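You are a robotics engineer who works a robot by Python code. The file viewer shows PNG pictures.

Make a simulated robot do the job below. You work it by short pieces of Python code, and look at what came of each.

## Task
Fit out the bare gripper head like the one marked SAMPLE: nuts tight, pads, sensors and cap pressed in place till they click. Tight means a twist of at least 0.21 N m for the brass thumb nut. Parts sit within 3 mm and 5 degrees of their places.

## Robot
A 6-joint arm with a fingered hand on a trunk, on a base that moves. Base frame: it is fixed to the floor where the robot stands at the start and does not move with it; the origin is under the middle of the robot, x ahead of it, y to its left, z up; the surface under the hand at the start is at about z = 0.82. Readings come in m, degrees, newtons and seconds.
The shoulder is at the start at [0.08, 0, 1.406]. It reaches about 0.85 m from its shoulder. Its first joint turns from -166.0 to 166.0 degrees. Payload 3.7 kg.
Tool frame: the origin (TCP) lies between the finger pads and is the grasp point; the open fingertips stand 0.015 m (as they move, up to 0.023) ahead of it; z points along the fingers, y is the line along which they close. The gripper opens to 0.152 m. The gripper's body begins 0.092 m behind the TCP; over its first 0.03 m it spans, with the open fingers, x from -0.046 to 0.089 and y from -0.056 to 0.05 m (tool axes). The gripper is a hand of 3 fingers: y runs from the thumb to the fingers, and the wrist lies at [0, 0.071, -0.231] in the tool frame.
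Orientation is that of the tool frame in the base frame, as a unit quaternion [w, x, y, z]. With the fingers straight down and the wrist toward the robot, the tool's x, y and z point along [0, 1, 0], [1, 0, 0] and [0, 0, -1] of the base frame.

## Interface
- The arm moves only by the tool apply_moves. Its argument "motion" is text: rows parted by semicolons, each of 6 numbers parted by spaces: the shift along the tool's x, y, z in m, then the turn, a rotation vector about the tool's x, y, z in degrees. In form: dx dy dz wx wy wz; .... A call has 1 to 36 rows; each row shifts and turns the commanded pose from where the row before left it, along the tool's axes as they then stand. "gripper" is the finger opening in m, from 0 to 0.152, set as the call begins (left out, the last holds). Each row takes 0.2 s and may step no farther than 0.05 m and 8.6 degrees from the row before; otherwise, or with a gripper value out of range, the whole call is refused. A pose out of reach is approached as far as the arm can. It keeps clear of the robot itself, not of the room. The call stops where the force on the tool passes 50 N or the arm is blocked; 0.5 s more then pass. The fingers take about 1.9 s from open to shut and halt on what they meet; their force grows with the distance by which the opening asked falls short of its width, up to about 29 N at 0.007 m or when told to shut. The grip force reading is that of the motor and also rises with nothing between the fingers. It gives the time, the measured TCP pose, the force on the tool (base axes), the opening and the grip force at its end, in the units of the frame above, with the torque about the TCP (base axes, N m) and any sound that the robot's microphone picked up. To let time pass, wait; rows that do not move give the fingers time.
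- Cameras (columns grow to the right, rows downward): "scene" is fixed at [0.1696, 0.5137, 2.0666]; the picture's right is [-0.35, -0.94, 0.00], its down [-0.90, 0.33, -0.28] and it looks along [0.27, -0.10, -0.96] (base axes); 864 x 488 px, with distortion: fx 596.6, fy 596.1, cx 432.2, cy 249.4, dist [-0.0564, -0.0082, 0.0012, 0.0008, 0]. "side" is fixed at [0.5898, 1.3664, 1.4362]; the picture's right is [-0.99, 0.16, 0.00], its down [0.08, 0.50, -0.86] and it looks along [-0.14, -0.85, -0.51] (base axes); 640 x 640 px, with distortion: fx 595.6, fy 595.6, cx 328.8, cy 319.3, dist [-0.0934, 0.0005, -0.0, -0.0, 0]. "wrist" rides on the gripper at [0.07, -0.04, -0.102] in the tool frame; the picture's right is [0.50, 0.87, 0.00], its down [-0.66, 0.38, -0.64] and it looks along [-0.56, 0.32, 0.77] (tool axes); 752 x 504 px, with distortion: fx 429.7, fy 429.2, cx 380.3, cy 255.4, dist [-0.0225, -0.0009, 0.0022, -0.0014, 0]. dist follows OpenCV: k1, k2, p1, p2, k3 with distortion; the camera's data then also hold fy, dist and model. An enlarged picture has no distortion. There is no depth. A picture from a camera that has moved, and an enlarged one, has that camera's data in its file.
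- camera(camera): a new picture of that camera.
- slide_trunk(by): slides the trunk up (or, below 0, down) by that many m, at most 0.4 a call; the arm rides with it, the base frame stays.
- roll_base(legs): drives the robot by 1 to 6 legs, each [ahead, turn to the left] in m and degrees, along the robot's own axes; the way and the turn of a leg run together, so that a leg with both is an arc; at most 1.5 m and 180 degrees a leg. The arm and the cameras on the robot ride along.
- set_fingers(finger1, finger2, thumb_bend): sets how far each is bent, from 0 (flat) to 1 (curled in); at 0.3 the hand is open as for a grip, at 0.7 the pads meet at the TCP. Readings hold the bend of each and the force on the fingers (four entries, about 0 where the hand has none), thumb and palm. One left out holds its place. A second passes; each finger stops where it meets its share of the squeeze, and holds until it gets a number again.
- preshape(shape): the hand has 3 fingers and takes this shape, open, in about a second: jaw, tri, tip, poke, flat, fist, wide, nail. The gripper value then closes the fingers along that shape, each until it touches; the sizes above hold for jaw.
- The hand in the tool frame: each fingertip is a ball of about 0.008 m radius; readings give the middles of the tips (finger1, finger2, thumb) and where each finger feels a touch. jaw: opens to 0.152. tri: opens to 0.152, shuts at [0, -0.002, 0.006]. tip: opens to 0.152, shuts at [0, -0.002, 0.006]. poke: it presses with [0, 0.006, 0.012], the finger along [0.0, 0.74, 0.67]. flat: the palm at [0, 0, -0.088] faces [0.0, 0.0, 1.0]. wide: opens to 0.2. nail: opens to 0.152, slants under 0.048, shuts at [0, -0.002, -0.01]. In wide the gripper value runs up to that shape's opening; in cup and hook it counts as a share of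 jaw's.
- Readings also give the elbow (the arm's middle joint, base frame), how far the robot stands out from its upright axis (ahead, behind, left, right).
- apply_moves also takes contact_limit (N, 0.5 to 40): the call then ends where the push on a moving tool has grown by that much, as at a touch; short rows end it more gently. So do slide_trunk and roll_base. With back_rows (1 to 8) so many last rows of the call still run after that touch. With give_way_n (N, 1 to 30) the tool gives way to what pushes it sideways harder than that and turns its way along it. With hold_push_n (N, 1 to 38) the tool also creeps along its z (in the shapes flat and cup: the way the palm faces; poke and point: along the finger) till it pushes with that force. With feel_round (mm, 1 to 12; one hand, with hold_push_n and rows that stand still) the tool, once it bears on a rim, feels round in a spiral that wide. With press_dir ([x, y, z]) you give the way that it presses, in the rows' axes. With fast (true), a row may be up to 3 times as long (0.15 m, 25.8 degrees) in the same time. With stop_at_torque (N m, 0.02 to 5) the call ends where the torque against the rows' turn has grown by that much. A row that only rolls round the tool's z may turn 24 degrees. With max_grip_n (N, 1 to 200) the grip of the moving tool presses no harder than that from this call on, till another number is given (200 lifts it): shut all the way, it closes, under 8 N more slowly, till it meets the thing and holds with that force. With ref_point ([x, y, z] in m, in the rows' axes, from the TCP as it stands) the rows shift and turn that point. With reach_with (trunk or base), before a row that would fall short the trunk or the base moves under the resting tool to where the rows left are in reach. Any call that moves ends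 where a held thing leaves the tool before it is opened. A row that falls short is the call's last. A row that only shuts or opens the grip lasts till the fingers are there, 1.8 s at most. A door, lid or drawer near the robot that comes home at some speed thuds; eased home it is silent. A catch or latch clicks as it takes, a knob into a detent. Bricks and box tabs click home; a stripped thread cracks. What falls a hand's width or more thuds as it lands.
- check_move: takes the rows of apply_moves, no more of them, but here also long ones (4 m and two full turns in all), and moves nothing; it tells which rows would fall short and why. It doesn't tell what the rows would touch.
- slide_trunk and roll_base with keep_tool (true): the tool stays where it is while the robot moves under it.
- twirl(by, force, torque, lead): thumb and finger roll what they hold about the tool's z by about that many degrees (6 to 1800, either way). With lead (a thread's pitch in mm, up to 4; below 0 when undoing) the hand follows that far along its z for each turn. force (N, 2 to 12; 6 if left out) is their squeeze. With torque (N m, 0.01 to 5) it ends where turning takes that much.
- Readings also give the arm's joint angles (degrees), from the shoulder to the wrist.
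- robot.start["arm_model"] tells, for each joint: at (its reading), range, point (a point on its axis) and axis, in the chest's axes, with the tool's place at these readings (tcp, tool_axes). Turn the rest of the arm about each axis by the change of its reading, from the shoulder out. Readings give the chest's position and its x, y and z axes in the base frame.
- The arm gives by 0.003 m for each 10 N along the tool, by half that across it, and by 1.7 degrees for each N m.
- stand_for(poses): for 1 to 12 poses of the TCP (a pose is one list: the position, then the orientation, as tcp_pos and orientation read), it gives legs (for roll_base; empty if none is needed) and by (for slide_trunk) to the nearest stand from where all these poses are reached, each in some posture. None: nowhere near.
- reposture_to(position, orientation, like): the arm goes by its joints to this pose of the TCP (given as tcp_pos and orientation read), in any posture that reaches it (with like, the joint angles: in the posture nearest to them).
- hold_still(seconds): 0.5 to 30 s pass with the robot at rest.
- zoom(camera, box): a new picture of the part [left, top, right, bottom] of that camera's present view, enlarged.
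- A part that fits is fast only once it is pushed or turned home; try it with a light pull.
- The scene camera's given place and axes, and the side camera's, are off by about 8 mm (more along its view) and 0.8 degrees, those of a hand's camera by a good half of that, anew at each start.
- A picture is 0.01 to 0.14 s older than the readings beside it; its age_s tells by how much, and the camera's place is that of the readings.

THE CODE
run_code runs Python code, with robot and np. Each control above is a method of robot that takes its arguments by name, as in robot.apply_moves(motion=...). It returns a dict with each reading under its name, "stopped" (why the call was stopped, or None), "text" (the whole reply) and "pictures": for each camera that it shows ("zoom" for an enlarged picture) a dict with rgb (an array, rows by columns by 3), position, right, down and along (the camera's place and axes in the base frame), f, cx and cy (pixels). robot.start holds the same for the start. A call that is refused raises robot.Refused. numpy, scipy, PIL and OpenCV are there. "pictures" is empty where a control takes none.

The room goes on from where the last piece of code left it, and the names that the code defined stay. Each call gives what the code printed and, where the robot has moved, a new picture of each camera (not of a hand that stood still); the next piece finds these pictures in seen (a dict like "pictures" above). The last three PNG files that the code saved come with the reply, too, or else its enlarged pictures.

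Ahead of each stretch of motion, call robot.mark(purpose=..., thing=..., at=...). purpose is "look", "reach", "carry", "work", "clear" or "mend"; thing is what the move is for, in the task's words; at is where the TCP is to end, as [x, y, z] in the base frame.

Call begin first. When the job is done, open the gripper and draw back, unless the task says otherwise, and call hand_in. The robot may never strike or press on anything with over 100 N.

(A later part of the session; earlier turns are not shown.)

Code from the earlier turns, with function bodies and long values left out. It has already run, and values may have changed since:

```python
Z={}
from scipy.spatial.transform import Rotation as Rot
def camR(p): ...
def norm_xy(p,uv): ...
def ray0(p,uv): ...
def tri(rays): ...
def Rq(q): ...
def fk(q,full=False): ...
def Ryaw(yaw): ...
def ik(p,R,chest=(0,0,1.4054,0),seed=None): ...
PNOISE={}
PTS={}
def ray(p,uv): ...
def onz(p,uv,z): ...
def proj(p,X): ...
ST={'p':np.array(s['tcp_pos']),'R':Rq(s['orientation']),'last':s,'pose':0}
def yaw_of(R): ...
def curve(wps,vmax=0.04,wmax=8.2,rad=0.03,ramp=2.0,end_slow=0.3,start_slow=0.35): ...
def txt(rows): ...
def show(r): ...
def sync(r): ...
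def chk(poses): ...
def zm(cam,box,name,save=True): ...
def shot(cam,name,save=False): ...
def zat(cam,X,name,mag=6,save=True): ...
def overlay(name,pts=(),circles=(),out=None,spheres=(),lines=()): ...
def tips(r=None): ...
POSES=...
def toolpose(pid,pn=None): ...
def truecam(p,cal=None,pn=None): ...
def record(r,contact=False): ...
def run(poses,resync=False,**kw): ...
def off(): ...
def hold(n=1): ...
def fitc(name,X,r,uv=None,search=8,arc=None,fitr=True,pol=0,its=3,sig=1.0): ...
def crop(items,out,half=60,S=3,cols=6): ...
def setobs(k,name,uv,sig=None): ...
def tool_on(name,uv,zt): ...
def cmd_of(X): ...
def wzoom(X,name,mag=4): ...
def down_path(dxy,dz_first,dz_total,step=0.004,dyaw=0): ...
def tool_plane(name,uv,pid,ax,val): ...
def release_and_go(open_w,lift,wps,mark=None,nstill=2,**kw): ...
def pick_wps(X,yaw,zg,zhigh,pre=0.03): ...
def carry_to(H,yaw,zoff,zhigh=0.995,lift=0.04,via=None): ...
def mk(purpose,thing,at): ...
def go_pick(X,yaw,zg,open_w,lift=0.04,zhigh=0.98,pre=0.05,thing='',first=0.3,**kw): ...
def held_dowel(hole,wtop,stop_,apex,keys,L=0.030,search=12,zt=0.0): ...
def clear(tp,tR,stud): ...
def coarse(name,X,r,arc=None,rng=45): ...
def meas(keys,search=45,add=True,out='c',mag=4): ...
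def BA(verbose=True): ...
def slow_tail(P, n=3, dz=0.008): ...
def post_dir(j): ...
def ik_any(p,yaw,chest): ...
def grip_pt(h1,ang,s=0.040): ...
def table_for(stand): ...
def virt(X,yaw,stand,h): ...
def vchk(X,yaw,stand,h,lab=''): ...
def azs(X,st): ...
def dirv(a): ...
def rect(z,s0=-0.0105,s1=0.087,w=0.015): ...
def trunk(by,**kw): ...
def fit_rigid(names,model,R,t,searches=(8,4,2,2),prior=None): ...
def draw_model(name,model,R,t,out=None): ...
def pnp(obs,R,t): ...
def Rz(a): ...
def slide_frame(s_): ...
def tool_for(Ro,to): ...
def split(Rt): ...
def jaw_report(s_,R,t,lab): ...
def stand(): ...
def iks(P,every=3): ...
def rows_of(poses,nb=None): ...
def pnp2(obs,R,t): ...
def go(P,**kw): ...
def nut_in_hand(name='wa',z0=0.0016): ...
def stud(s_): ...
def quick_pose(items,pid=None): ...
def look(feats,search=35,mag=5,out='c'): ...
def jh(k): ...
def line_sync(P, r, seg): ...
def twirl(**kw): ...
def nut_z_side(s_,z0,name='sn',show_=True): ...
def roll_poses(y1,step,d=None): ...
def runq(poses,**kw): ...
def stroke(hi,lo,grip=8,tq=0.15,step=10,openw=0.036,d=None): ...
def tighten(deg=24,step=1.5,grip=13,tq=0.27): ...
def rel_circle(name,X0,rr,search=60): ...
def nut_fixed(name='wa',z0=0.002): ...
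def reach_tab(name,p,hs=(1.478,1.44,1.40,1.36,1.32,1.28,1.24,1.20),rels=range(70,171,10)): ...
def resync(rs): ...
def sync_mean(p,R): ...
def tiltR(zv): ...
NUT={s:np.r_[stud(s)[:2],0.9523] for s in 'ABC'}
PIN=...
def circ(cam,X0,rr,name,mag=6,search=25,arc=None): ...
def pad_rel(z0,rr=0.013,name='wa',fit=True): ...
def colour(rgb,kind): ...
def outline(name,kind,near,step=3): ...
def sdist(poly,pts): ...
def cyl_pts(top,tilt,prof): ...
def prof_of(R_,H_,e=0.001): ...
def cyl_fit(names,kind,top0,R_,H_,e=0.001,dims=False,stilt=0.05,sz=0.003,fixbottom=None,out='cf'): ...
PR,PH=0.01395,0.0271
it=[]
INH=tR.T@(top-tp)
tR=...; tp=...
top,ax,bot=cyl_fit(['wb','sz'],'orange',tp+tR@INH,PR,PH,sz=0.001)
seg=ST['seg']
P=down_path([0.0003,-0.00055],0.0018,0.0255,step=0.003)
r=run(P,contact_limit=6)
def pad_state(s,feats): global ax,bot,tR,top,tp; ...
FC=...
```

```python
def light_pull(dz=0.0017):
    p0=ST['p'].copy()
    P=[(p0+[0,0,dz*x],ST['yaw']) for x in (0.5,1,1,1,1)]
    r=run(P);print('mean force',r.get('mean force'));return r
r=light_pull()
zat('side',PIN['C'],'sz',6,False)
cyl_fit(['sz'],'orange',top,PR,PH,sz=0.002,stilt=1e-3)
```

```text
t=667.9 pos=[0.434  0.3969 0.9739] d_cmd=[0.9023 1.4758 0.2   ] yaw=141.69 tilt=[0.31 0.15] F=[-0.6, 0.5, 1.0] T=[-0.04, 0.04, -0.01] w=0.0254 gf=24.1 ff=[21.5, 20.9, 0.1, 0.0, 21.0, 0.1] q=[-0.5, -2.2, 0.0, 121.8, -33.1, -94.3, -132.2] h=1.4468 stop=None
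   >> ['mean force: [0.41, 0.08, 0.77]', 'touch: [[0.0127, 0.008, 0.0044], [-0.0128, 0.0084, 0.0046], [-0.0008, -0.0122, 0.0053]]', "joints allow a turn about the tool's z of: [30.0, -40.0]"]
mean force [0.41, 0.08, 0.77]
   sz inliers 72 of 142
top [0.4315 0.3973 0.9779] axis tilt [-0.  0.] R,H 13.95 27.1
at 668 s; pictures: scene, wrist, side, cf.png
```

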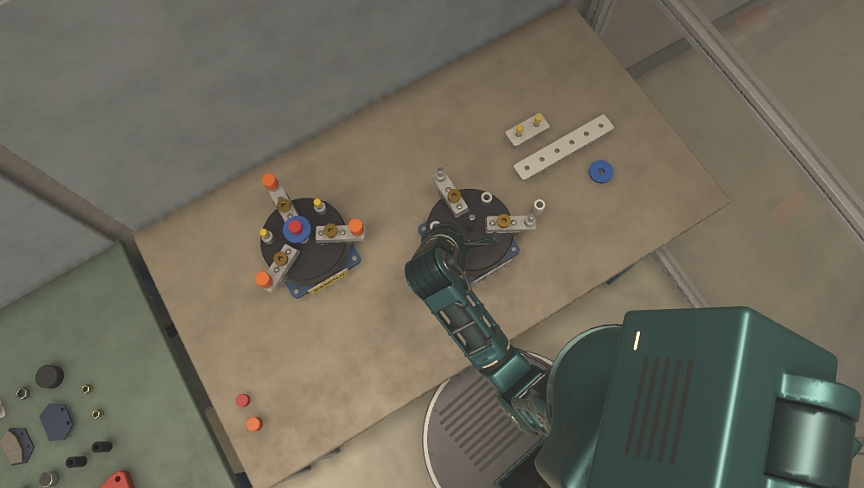

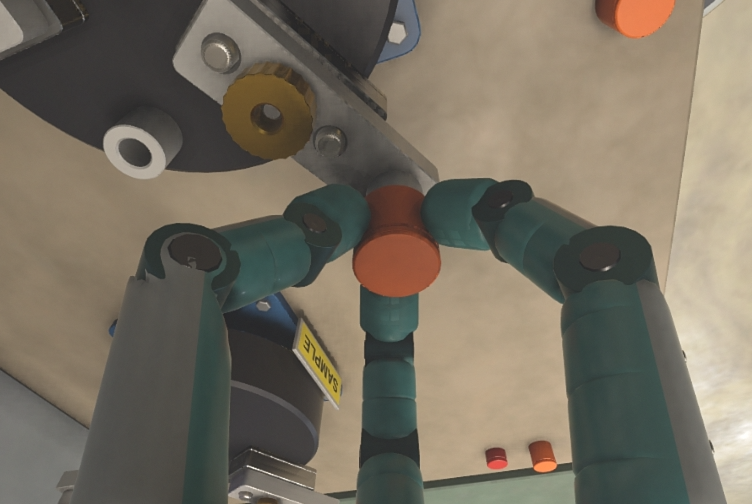

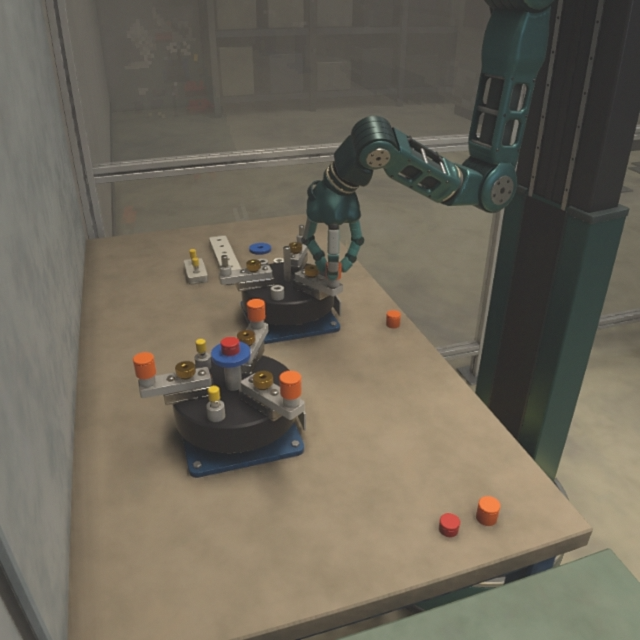

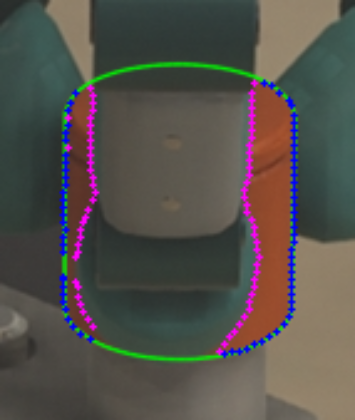

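```python
r=light_pull(0.0022)
zat('side',PIN['C'],'sz',6,False)
cyl_fit(['sz'],'orange',top,PR,PH,sz=0.002,stilt=1e-3)
pd=PTS['pad1'].copy();pd[2]=0.8463;hv=pd+[0,0,0.030];p0=ST['p'].copy()
for ye in (104,110):
    P=hold(3)+slow_tail(curve([(np.r_[p0[:2],1.008],ST['yaw'],0.014),(np.r_[0.36,0.38,1.0],130,0.03),(np.r_[hv[:2],0.925],ye+3,0.03),(hv,ye)],vmax=0.032))
    print(len(P));chk(P);iks(P,2)
```

```text
t=669.4 pos=[0.4341 0.3969 0.9743] d_cmd=[ 1.0023  1.4758 -1.6   ] yaw=141.69 tilt=[0.31 0.15] F=[0.0, -0.8, -5.7] T=[-0.06, 0.04, 0.02] w=0.0253 gf=24.5 ff=[21.4, 20.7, 0.0, 0.0, 20.2, 0.0] q=[-0.5, -2.2, 0.0, 122.0, -33.1, -94.5, -132.3] h=1.4468 stop=None
   >> ['mean force: [-0.32, 0.1, -4.97]', 'touch: [[0.0128, 0.0084, 0.0055], [-0.0137, 0.008, 0.0052], [-0.0003, -0.0122, 0.0044]]', "joints allow a turn about the tool's z of: [30.0, -40.0]"]
mean force [-0.32, 0.1, -4.97]
   sz inliers 76 of 148
top [0.4315 0.3973 0.9778] axis tilt [-0.  0.] R,H 13.95 27.1
15
15 rows; every row is in reach
fingertips at the last pose, as now bent (base frame): [[0.287, 0.373, 0.87], [0.32, 0.381, 0.87], [0.31, 0.351, 0.87]]
[0.4331 0.3954 0.9759] 142.0 [   0.1   -1.8    0.   122.1  -32.7  -94.8 -133.5] 0.0
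[0.4331 0.3954 0.9759] 142.0 [   0.1   -1.8    0.   122.1  -32.7  -94.8 -133.5] 0.0
[0.4287 0.3945 1.0054] 141.3 [  -0.1   -0.     0.   127.3  -33.7 -101.  -136.7] 0.0
[0.3705 0.3821 0.9996] 131.4 [  -3.5   -8.4    0.   134.6  -39.4 -106.5 -127.2] 0.0
[0.3292 0.372  0.9583] 117.2 [  -6.5  -15.9    0.   131.2  -42.5 -108.  -108.1] 0.0
[0.3047 0.3655 0.905 ] 105.8 [  -7.7  -19.7    0.   122.1  -41.1 -106.5  -89.8] 0.0
[0.3045 0.3655 0.8807] 104.0 [  -7.6  -19.5    0.   116.7  -40.2 -103.6  -85. ] 0.0
[0.3045 0.3655 0.8763] 104.0 [  -7.6  -19.5    0.   115.7  -40.  -102.8  -84.3] 0.0
15
15 rows; every row is in reach
fingertips at the last pose, as now bent (base frame): [[0.286, 0.371, 0.87], [0.318, 0.383, 0.871], [0.311, 0.351, 0.871]]
[0.4331 0.3954 0.9759] 142.0 [   0.1   -1.8    0.   122.1  -32.7  -94.8 -133.5] 0.0
[0.4331 0.3954 0.9759] 142.0 [   0.1   -1.8    0.   122.1  -32.7  -94.8 -133.5] 0.0
[0.4287 0.3945 1.0054] 141.3 [  -0.1   -0.     0.   127.3  -33.7 -101.  -136.7] 0.0
[0.3706 0.3822 0.9995] 131.5 [  -3.5   -8.5    0.   134.6  -39.3 -106.4 -127.3] 0.0
[0.3292 0.372  0.9583] 120.6 [  -6.4  -16.6    0.   131.7  -41.7 -105.8 -110.3] 0.0
[0.3047 0.3655 0.9049] 111.8 [  -8.   -21.     0.   123.   -41.  -102.5  -93.8] 0.0
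[0.3045 0.3655 0.8807] 110.0 [ -8.  -20.8   0.  117.5 -40.3 -99.7 -89. ] 0.0
[0.3045 0.3655 0.8763] 110.0 [ -8.  -20.7   0.  116.6 -40.2 -98.9 -88.4] 0.0
at 669 s; pictures: scene, wrist, side, cf.png
```

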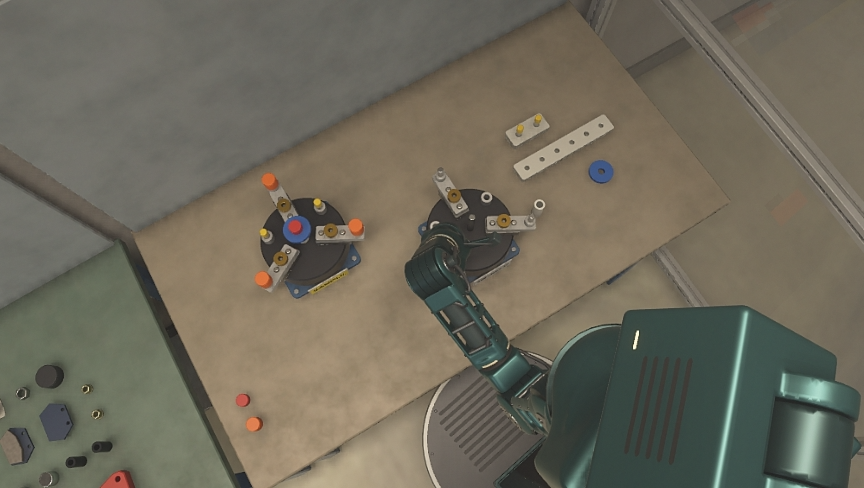

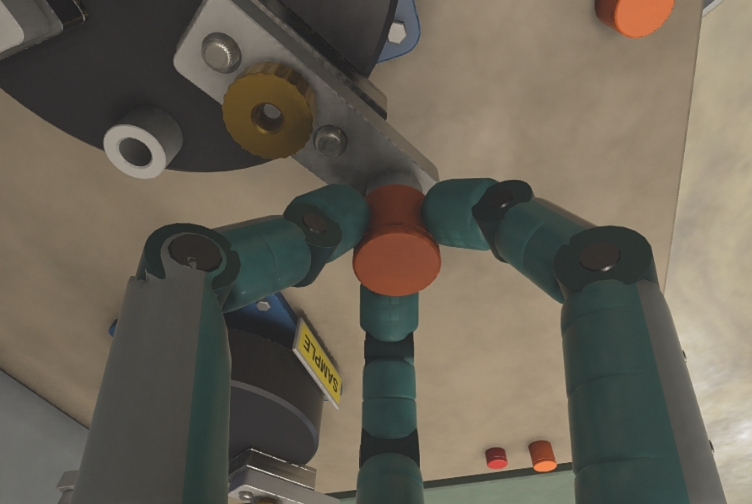

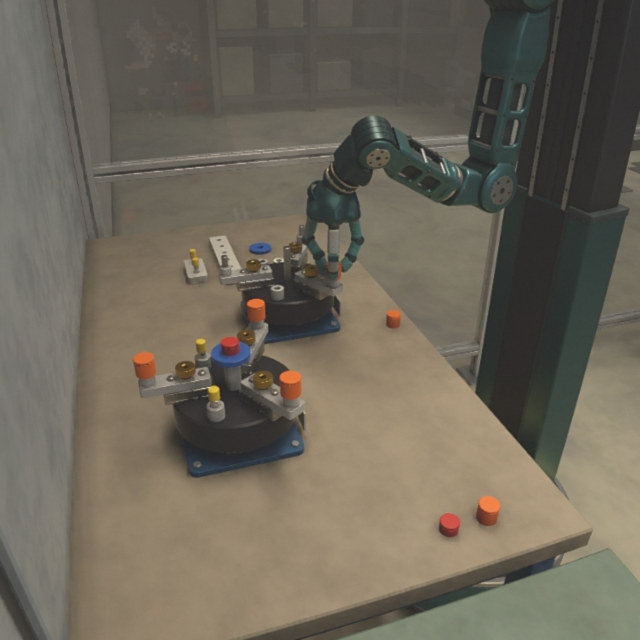

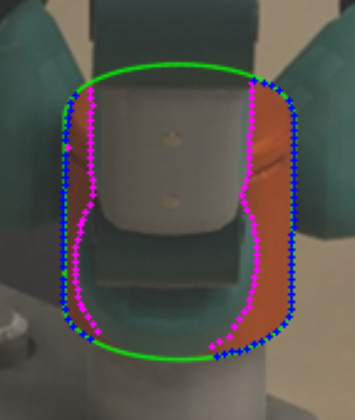

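```python
ye=106
P=hold(3)+slow_tail(curve([(np.r_[p0[:2],1.013],ST['yaw'],0.014),(np.r_[0.36,0.38,1.004],131,0.03),(np.r_[hv[:2],0.925],ye+3,0.03),(hv,ye)],vmax=0.032))
mk('reach','orange pad 1',hv)
r=go(P,gripper=0.044)
def part_rel(key,kind,R_,H_,top0,mag=3,side=True,e=0.001):
    # pose of a standing part relative to the hand: height from the map, place from the wrist camera
    pid=ST['pose'];Q=POSES[pid];PNOISE[pid]=np.r_[0,0,(Q['rp'][2]-Q['cp'][2])*0.7,Rot.from_matrix(Q['rR']@Q['cR'].T).as_rotvec()]
    wzoom(top0-[0,0,H_/2],'wb',mag)
    top,ax,bot=cyl_fit(['wb'],kind,top0,R_,H_,e=e,sz=0.001,stilt=1e-4)
    tp,tR=toolpose(pid);print('rel',((top-tp)*1000).round(2));return top-tp
rel=part_rel('pad1','orange',PR,PH,pd)
```

```text
t=673.9 pos=[0.3035 0.3685 0.8751] d_cmd=[-1.0485  2.99   -1.2   ] yaw=105.74 tilt=[ 0.02 -0.11] F=[-0.6, 0.3, -0.7] T=[-0.02, 0.0, 0.01] w=0.0439 gf=0.0 ff=[0.0, 0.0, 0.0, 0.0, 0.1, 0.1] q=[-8.7, -19.8, 0.0, 115.8, -40.0, -102.2, -84.7] h=1.4468 stop=None
   >> ["joints allow a turn about the tool's z of: [20.0, 0.0]"]
   wb inliers 236 of 252
top [0.3051 0.3628 0.8457] axis tilt [-0.  0.] R,H 13.95 27.1
rel [  0.51  -2.75 -29.78]
at 674 s; pictures: scene, wrist, side, cf.png
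```

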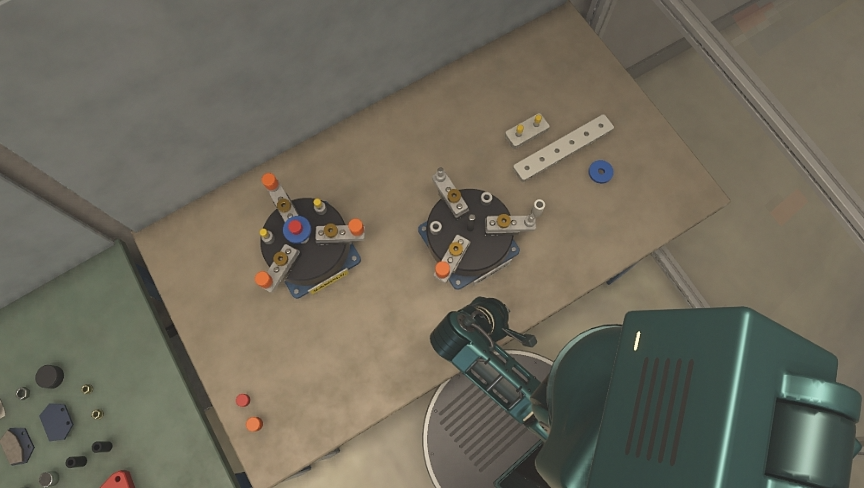

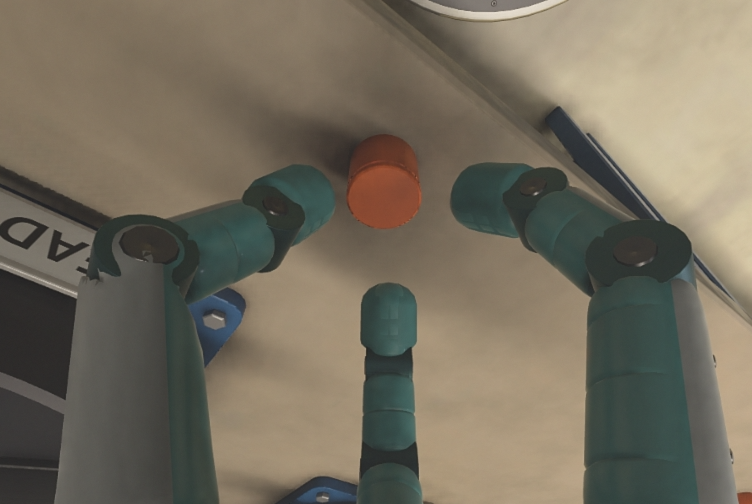

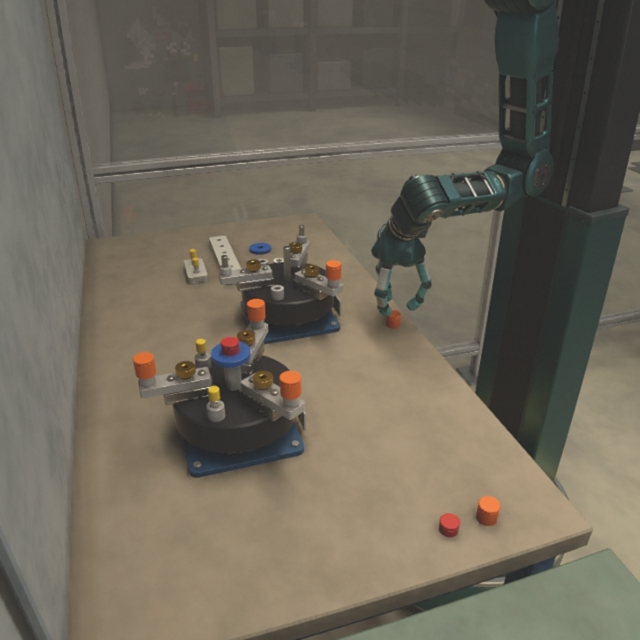

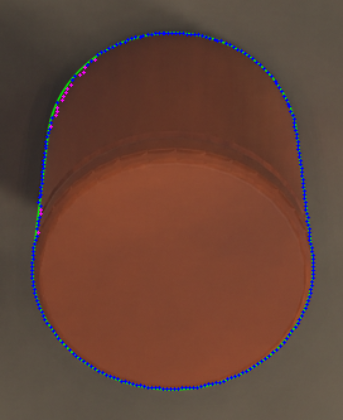

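```python
P=down_path([0.0005,-0.0025],0.012,0.0318,step=0.007)
r=go(P,contact_limit=4)
assert not r['stopped']
rel=part_rel('pad1','orange',PR,PH,np.r_[ST['p'][:2],0.8463])
assert np.linalg.norm(rel[:2])<0.003
p0=ST['p'].copy();dd=np.r_[rel[:2],0]
P=[(p0+dd*min(1,(i+1)/2),ST['yaw']) for i in range(7)]
r=run(P,gripper=0.0,max_grip_n=24)
hv=PIN['B']+[0,0,0.029];p0=ST['p'].copy()
for ye in (105,):
    P=slow_tail(curve([(np.r_[p0[:2],0.915],108,0.04),(np.r_[0.35,0.29,0.99],110,0.04),(np.r_[0.41,0.235,1.018],108,0.03),(np.r_[hv[:2],1.016],ye,0.012),(hv,ye)],vmax=0.034),n=4,dz=0.008)
    print(len(P));chk(P);iks(P,2)
```

```text
t=675.6 pos=[0.3052 0.3648 0.8428] d_cmd=[ 0.1515  1.79   -1.7   ] yaw=105.74 tilt=[0. 0.] F=[-0.3, -0.9, 0.4] T=[0.01, 0.04, -0.04] w=0.0439 gf=0.1 ff=[0.0, 0.1, 0.0, 0.0, 0.0, 0.0] q=[-7.8, -19.5, 0.0, 108.6, -39.3, -96.3, -81.0] h=1.4468 stop=None
   >> ["joints allow a turn about the tool's z of: [30.0, -10.0]"]
   wb inliers 259 of 306
top [0.3051 0.3633 0.8455] axis tilt [ 0. -0.] R,H 13.95 27.1
rel [0.   0.3  2.16]
t=677.8 pos=[0.3052 0.3648 0.8431] d_cmd=[ 0.1479  1.4929 -1.4   ] yaw=105.74 tilt=[ 0.02 -0.11] F=[0.8, -0.1, 0.0] T=[-0.04, 0.01, 0.03] w=0.0239 gf=16.5 ff=[15.6, 15.3, 0.0, 0.1, 15.7, 0.0] q=[-7.8, -19.5, 0.0, 108.6, -39.4, -96.4, -81.0] h=1.4468 stop=None
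   >> ['mean force: [0.13, -0.11, 0.09]', 'touch: [[0.0122, 0.0076, 0.0059], [-0.0134, 0.0073, 0.0047], [0.0001, -0.0138, 0.0061]]', "joints allow a turn about the tool's z of: [30.0, -10.0]"]
17
17 rows; every row is in reach
fingertips at the last pose, as now bent (base frame): [[0.449, 0.199, 0.996], [0.48, 0.208, 0.997], [0.471, 0.176, 0.996]]
[0.3051 0.3633 0.8555] 106.3 [ -7.  -19.8   0.  111.4 -39.7 -97.5 -83.6] 0.0
[0.3078 0.3588 0.9076] 107.8 [  -5.4  -20.     0.   122.9  -41.2 -104.1  -93.3] 0.0
[0.329  0.3243 0.9549] 109.1 [   7.   -17.     0.   131.2  -41.1 -104.  -111.1] 0.0
[0.359  0.2833 0.9916] 109.5 [  19.6   -9.9    0.   134.   -38.5 -104.3 -126.6] 0.0
[0.4019 0.2428 1.0132] 108.2 [  28.4    0.     0.   129.2  -36.1 -104.7 -134.7] 0.0
[0.4515 0.2045 1.0165] 105.8 [  33.5    9.4    0.   118.1  -34.6 -102.1 -135.5] 0.0
[0.467  0.1932 1.01  ] 105.0 [  34.6   11.6    0.   113.3  -34.2  -99.8 -134.2] 0.0
[0.467  0.1932 1.0048] 105.0 [  34.6   11.2    0.   112.6  -34.1  -98.9 -133.6] 0.0
[0.467  0.1932 1.002 ] 105.0 [  34.6   11.     0.   112.2  -34.   -98.4 -133.3] 0.0
at 678 s; pictures: scene, wrist, side, cf.png
```

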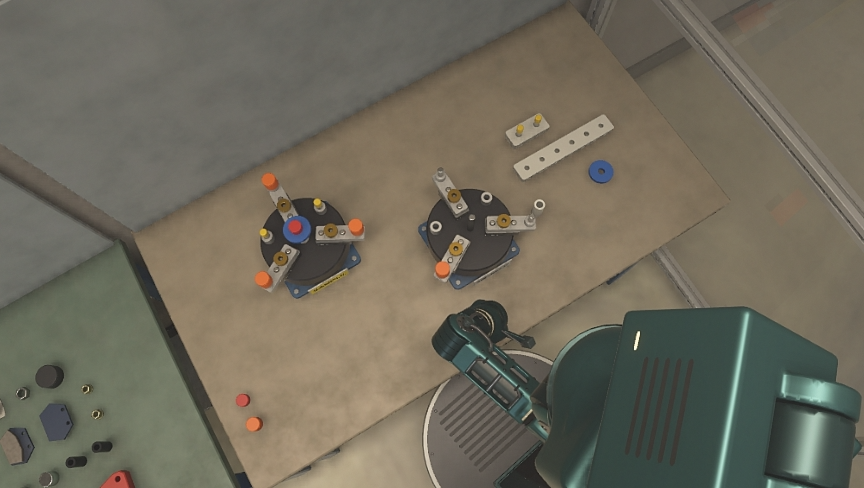

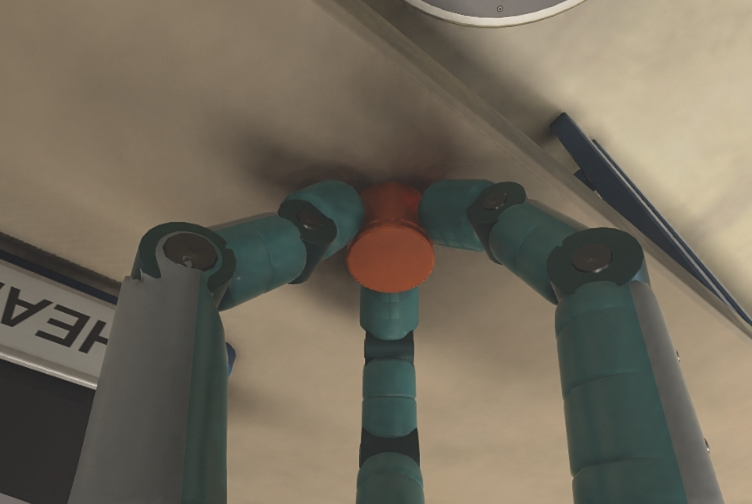

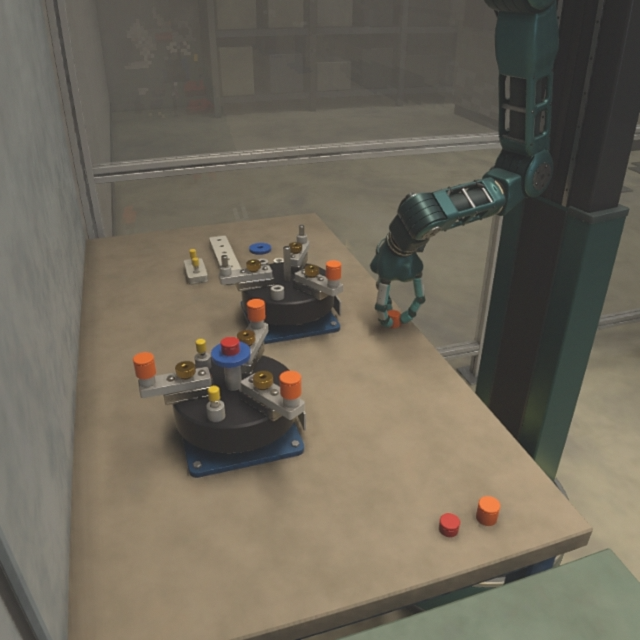

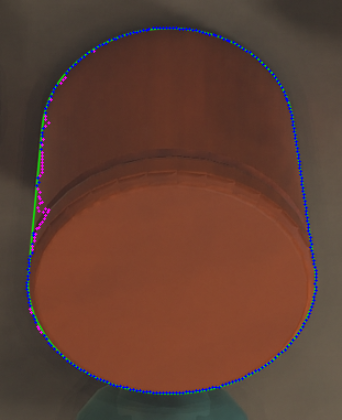

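```python
hv=PIN['B']+[0,-0.001,0.030]
P=slow_tail(curve([(np.r_[p0[:2],0.915],108,0.04),(np.r_[0.35,0.29,0.99],110,0.04),(np.r_[0.41,0.235,1.018],108,0.03),(np.r_[hv[:2],1.017],ye,0.012),(hv,ye)],vmax=0.034),n=4,dz=0.008)
mk('carry','orange pad 1',hv)
r=go(P)
for k,X in [('nutB',NUT['B']),('post',PTS['post']),('S1',PTS['S1']),('nutC',NUT['C']),('nutA',NUT['A']),('Bout',jh('B_out')),('spacer',PTS['spacer'])]:
    print(k,proj(dict(Z['wr1'],pose=ST['pose']),X))
```

```text
t=681.7 pos=[0.465  0.1931 1.003 ] d_cmd=[-1.9892  0.875   0.    ] yaw=104.59 tilt=[ 0.27 -0.31] F=[-0.4, 0.1, -0.3] T=[0.01, -0.01, 0.01] w=0.0239 gf=17.5 ff=[15.5, 15.9, 0.0, 0.0, 16.1, 0.1] q=[34.6, 10.3, 0.0, 113.3, -34.3, -98.6, -133.2] h=1.4468 stop=None
   >> ['touch: [[0.0123, 0.0065, 0.0053], [-0.0131, 0.0076, 0.005], [0.0, -0.0139, 0.0052]]', "joints allow a turn about the tool's z of: [30.0, -40.0]"]
nutB [435.203  265.6074]
post [480.7744 377.6697]
S1 [351.7375 298.3852]
nutC [583.8233 350.6875]
nutA [404.0773 395.4543]
Bout [416.4617 210.7256]
spacer [257.2605  91.8825]
at 682 s; pictures: scene, wrist, side
```

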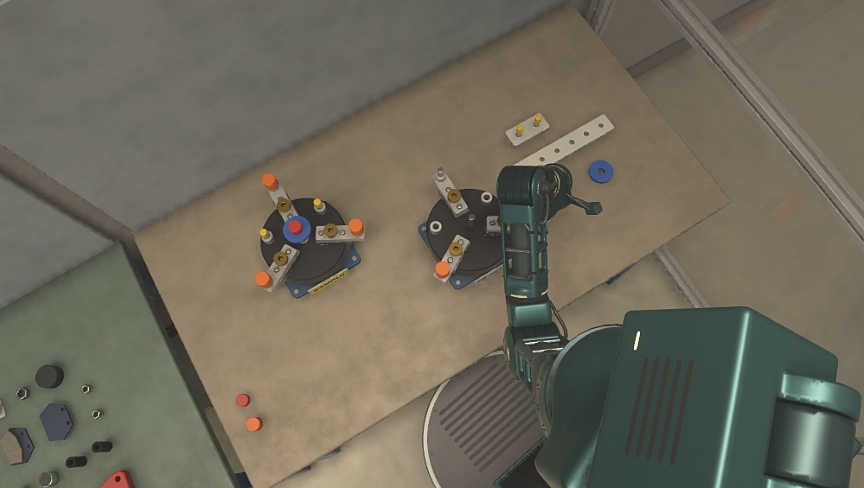

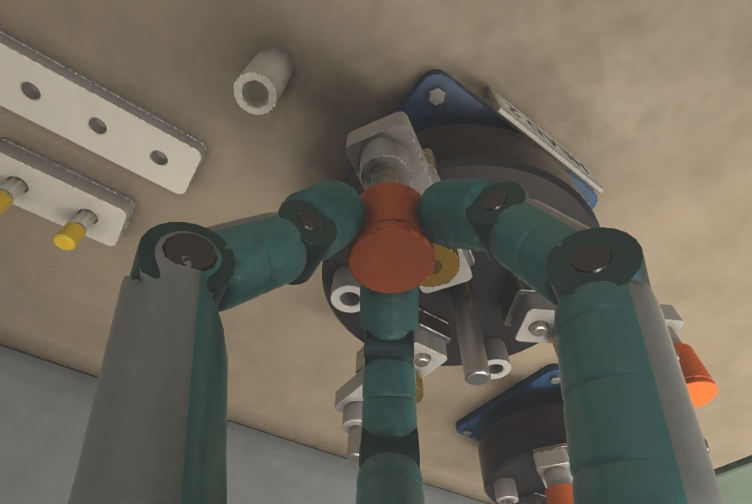

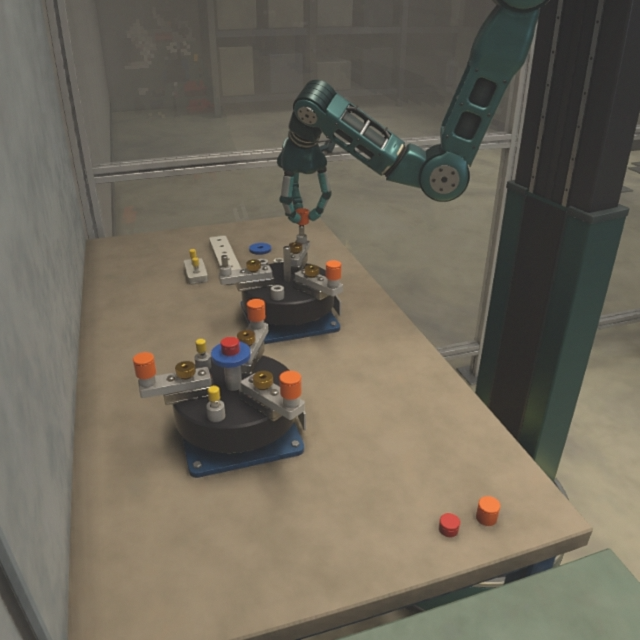

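```python
FB=[('post',PTS['post'],0.00573,None,0.3),('spacer',PTS['spacer'],0.0083,None,0.5),('Cin',jh('C_in'),0.00628,[(170,10)],0.5),('pinb',np.r_[PIN['B'][:2],0.9512],0.006,[(190,350)],0.3)]
tp,tR=look(FB)
zm('wrist',[278,160,504,312],'wb',False);zat('side',PIN['B']+[0,0,0.015],'sz',6,False)
top,ax,bot=cyl_fit(['wb','sz'],'orange',tp+[0,0,0.003],PR,PH,sz=0.002)
print('tcp',tp,'top-tcp',(top-tp)*1000,'bottom-pin',(bot-PIN['B'])*1000)
INH=tR.T@(top-tp)
overlay('sz',circles=[(PIN['B'],0.005),(bot,0.0139),(np.r_[PIN['B'][:2],0.9512],0.006)])
```

```text
post d [2.17 0.18 0.  ] dia 11.32 in 0.89
spacer d [ 2.12 -0.13  0.  ] dia 16.28 in 1.0
Cin d [1.43 0.96 0.  ] dia 12.56 in 1.0
pinb d [ 2.55 -0.5   0.  ] dia 12.0 in 1.0
dev [-2.31  0.78 -0.32] [-0.19 -0.15 -0.27] res [ 0.3  0.1 -0.1  0.2 -1.1 -0.2  0.7 -0.4]
   wb inliers 204 of 257
   sz inliers 61 of 94
top [0.4648 0.193  1.0062] axis tilt [-1.78 -1.48] R,H 13.95 27.1
tcp [0.4647 0.193  1.0027] top-tcp [0.0765 0.032  3.5664] bottom-pin [-1.392   0.5066  6.1673]
at 682 s; pictures: c.png, cf.png, sz_o.png
```

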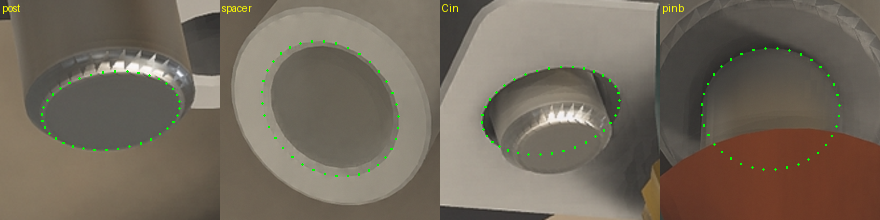

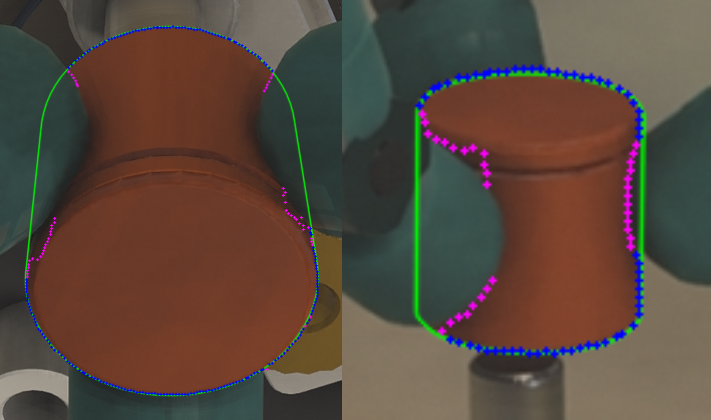

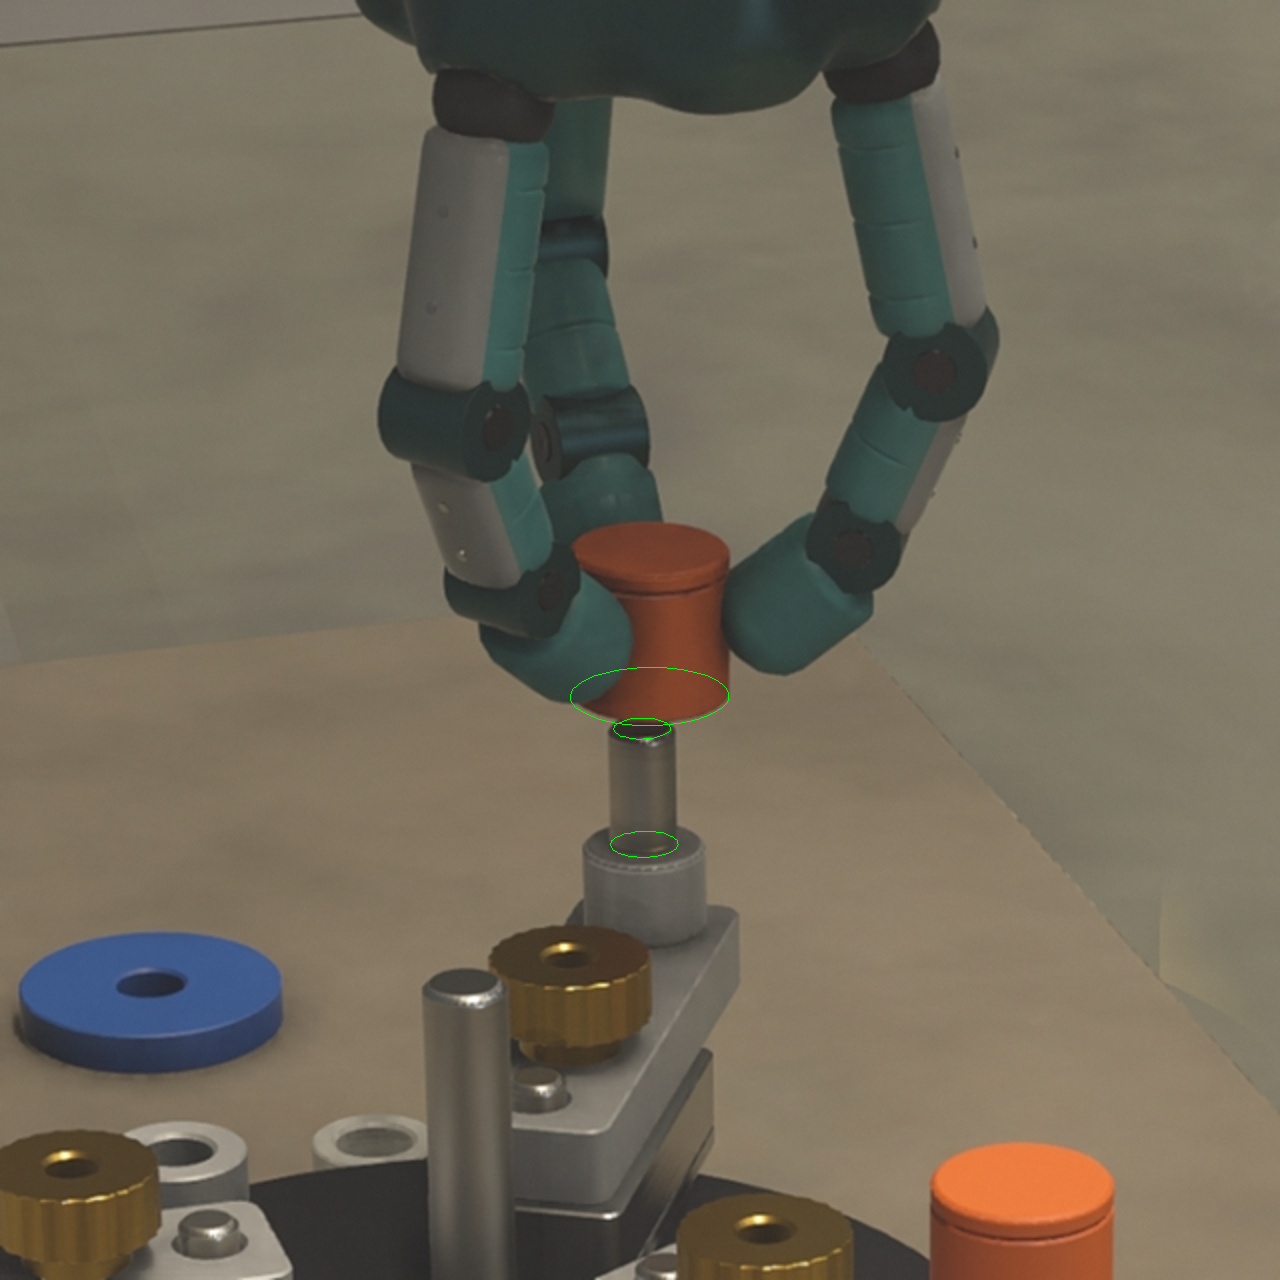

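```python
def press_path(dxy1,dz1,dxy2,dz_entry,dz_total,step=0.003):
    p0=ST['p'].copy();zs=list(np.linspace(0,dz1,max(2,int(np.ceil(dz1/0.002)))+1)[1:]);zs+=list(np.linspace(dz1,dz_total,int(np.ceil((dz_total-dz1)/step))+1)[1:])
    return [(p0+np.r_[np.array(dxy1[:2])*min(1,z/dz1)+np.array(dxy2[:2])*np.clip((z-dz_entry)/0.012,0,1),-z],ST['yaw']) for z in zs]
seg=ST['seg']
P=press_path([0.0014,-0.0005],0.004,[0.0004,0.0004],0.009,0.0287)
mk('work','orange pad 1',np.r_[PIN['B'][:2],0.975])
r=run(P,contact_limit=9)
if r['stopped']: line_sync(P,r,seg);record(r)
pad_state('B',FB[:3])
```

```text
t=684.4 pos=[0.4666 0.1915 0.9756] d_cmd=[-2.1892 -0.625   1.3   ] yaw=104.59 tilt=[ 0.16 -0.33] F=[-2.8, -1.0, 3.2] T=[0.0, 0.06, 0.0] w=0.0248 gf=23.7 ff=[22.9, 20.6, 0.1, 0.1, 23.5, 0.1] q=[34.5, 9.1, 0.0, 108.4, -34.1, -93.7, -129.7] h=1.4475 stop=None
   >> ['touch: [[0.0122, 0.0073, 0.0061], [-0.013, 0.0076, 0.0052], [0.0003, -0.0131, 0.0048]]', "joints allow a turn about the tool's z of: [40.0, -40.0]"]
post d [ 0.88 -0.45  0.  ] dia 11.39 in 0.97
spacer d [1.28 0.34 0.  ] dia 16.2 in 1.0
Cin d [0.59 0.43 0.  ] dia 12.56 in 0.94
dev [-1.56 -0.04  0.59] [-0.17 -0.09 -0.22] res [ 0.4  0.1  0.3  0.1 -0.9 -0.2]
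   wb inliers 208 of 257
   sz inliers 61 of 91
top [0.4673 0.1923 0.9789] axis tilt [-0.93 -1.  ] R,H 13.95 27.1
tcp [0.4672 0.1921 0.9749] top-tcp [0.0642 0.2377 3.9994] bottom-pin [  0.7392  -0.4257 -21.2076]
at 684 s; pictures: scene, wrist, side, c.png, cf.png
```

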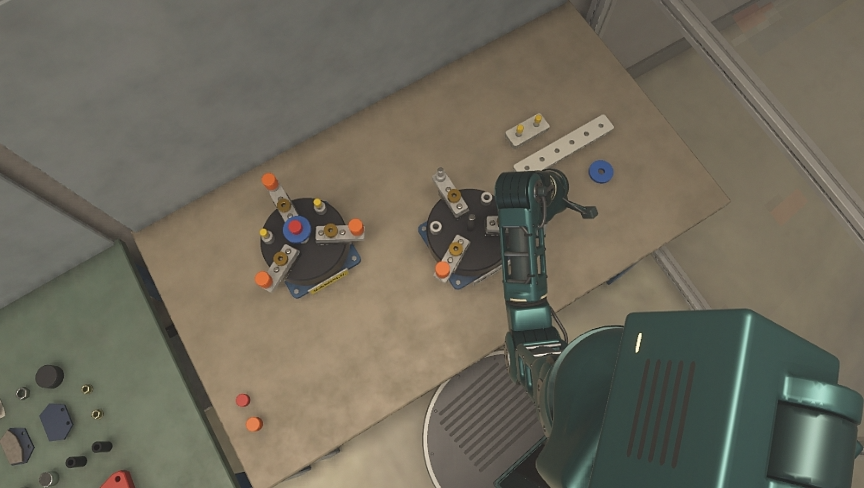

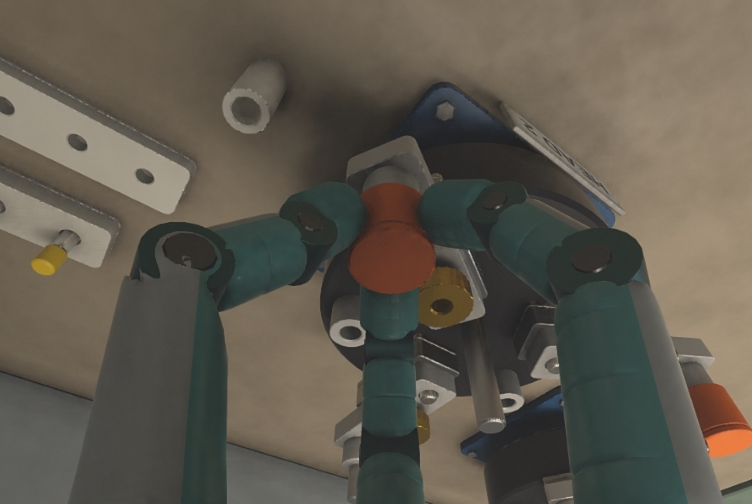

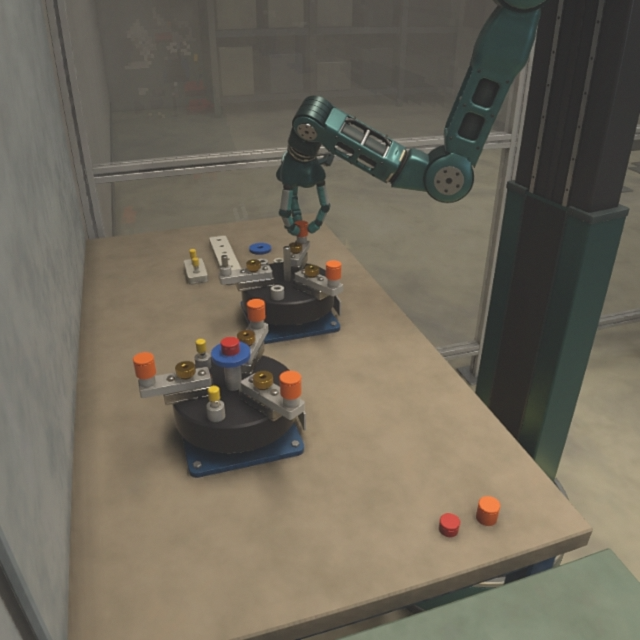

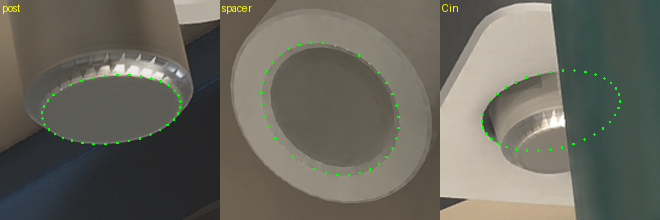

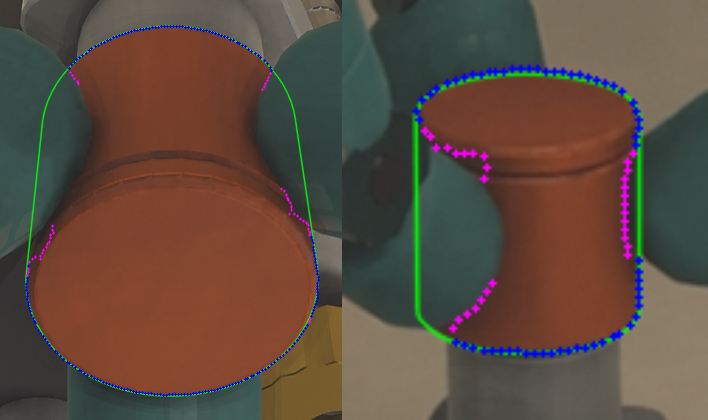

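```python
p0=ST['p'].copy();seg=ST['seg']
P=[(p0+np.array([-0.0007,0.0,-0.0025])*x,ST['yaw']) for x in (0.33,0.67,1,1,1)]
r=run(P,contact_limit=12)
if r['stopped']: line_sync(P,r,seg);record(r)
print(r.get('heard'))
pad_state('B',FB[:3])
```

```text
t=685.9 pos=[0.4667 0.1923 0.9744] d_cmd=[-1.3892  0.175   2.6   ] yaw=104.70 tilt=[ 0.29 -0.43] F=[-2.2, -2.7, 5.1] T=[-0.03, 0.08, 0.02] w=0.0248 gf=24.4 ff=[23.0, 21.0, 0.0, 0.1, 24.3, 0.0] q=[34.5, 8.9, 0.0, 108.5, -34.1, -93.4, -129.5] h=1.4475 stop=None
   >> ['mean force: [-2.37, -1.93, 4.7]', 'touch: [[0.0121, 0.0067, 0.0057], [-0.0131, 0.0059, 0.0062], [0.0003, -0.013, 0.0052]]', "joints allow a turn about the tool's z of: [40.0, -40.0]", 'heard: snap']
snap
post d [-0.82 -2.87  0.  ] dia 11.21 in 0.97
spacer d [-0.01  0.37  0.  ] dia 16.07 in 1.0
Cin d [-0.41 -1.42  0.  ] dia 12.56 in 0.85
dev [-1.07  0.12  1.92] [-0.24 -0.15 -0.19] res [ 0.4  0.3  0.1 -0.3 -0.9 -0.2]
   wb inliers 200 of 260
   sz inliers 60 of 89
top [0.4669 0.1921 0.9781] axis tilt [-1.27 -1.74] R,H 13.95 27.1
tcp [0.467  0.1922 0.9737] top-tcp [-0.1494 -0.1279  4.3725] bottom-pin [  0.478   -0.2814 -21.9898]
at 686 s; pictures: scene, wrist, side, c.png, cf.png
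```

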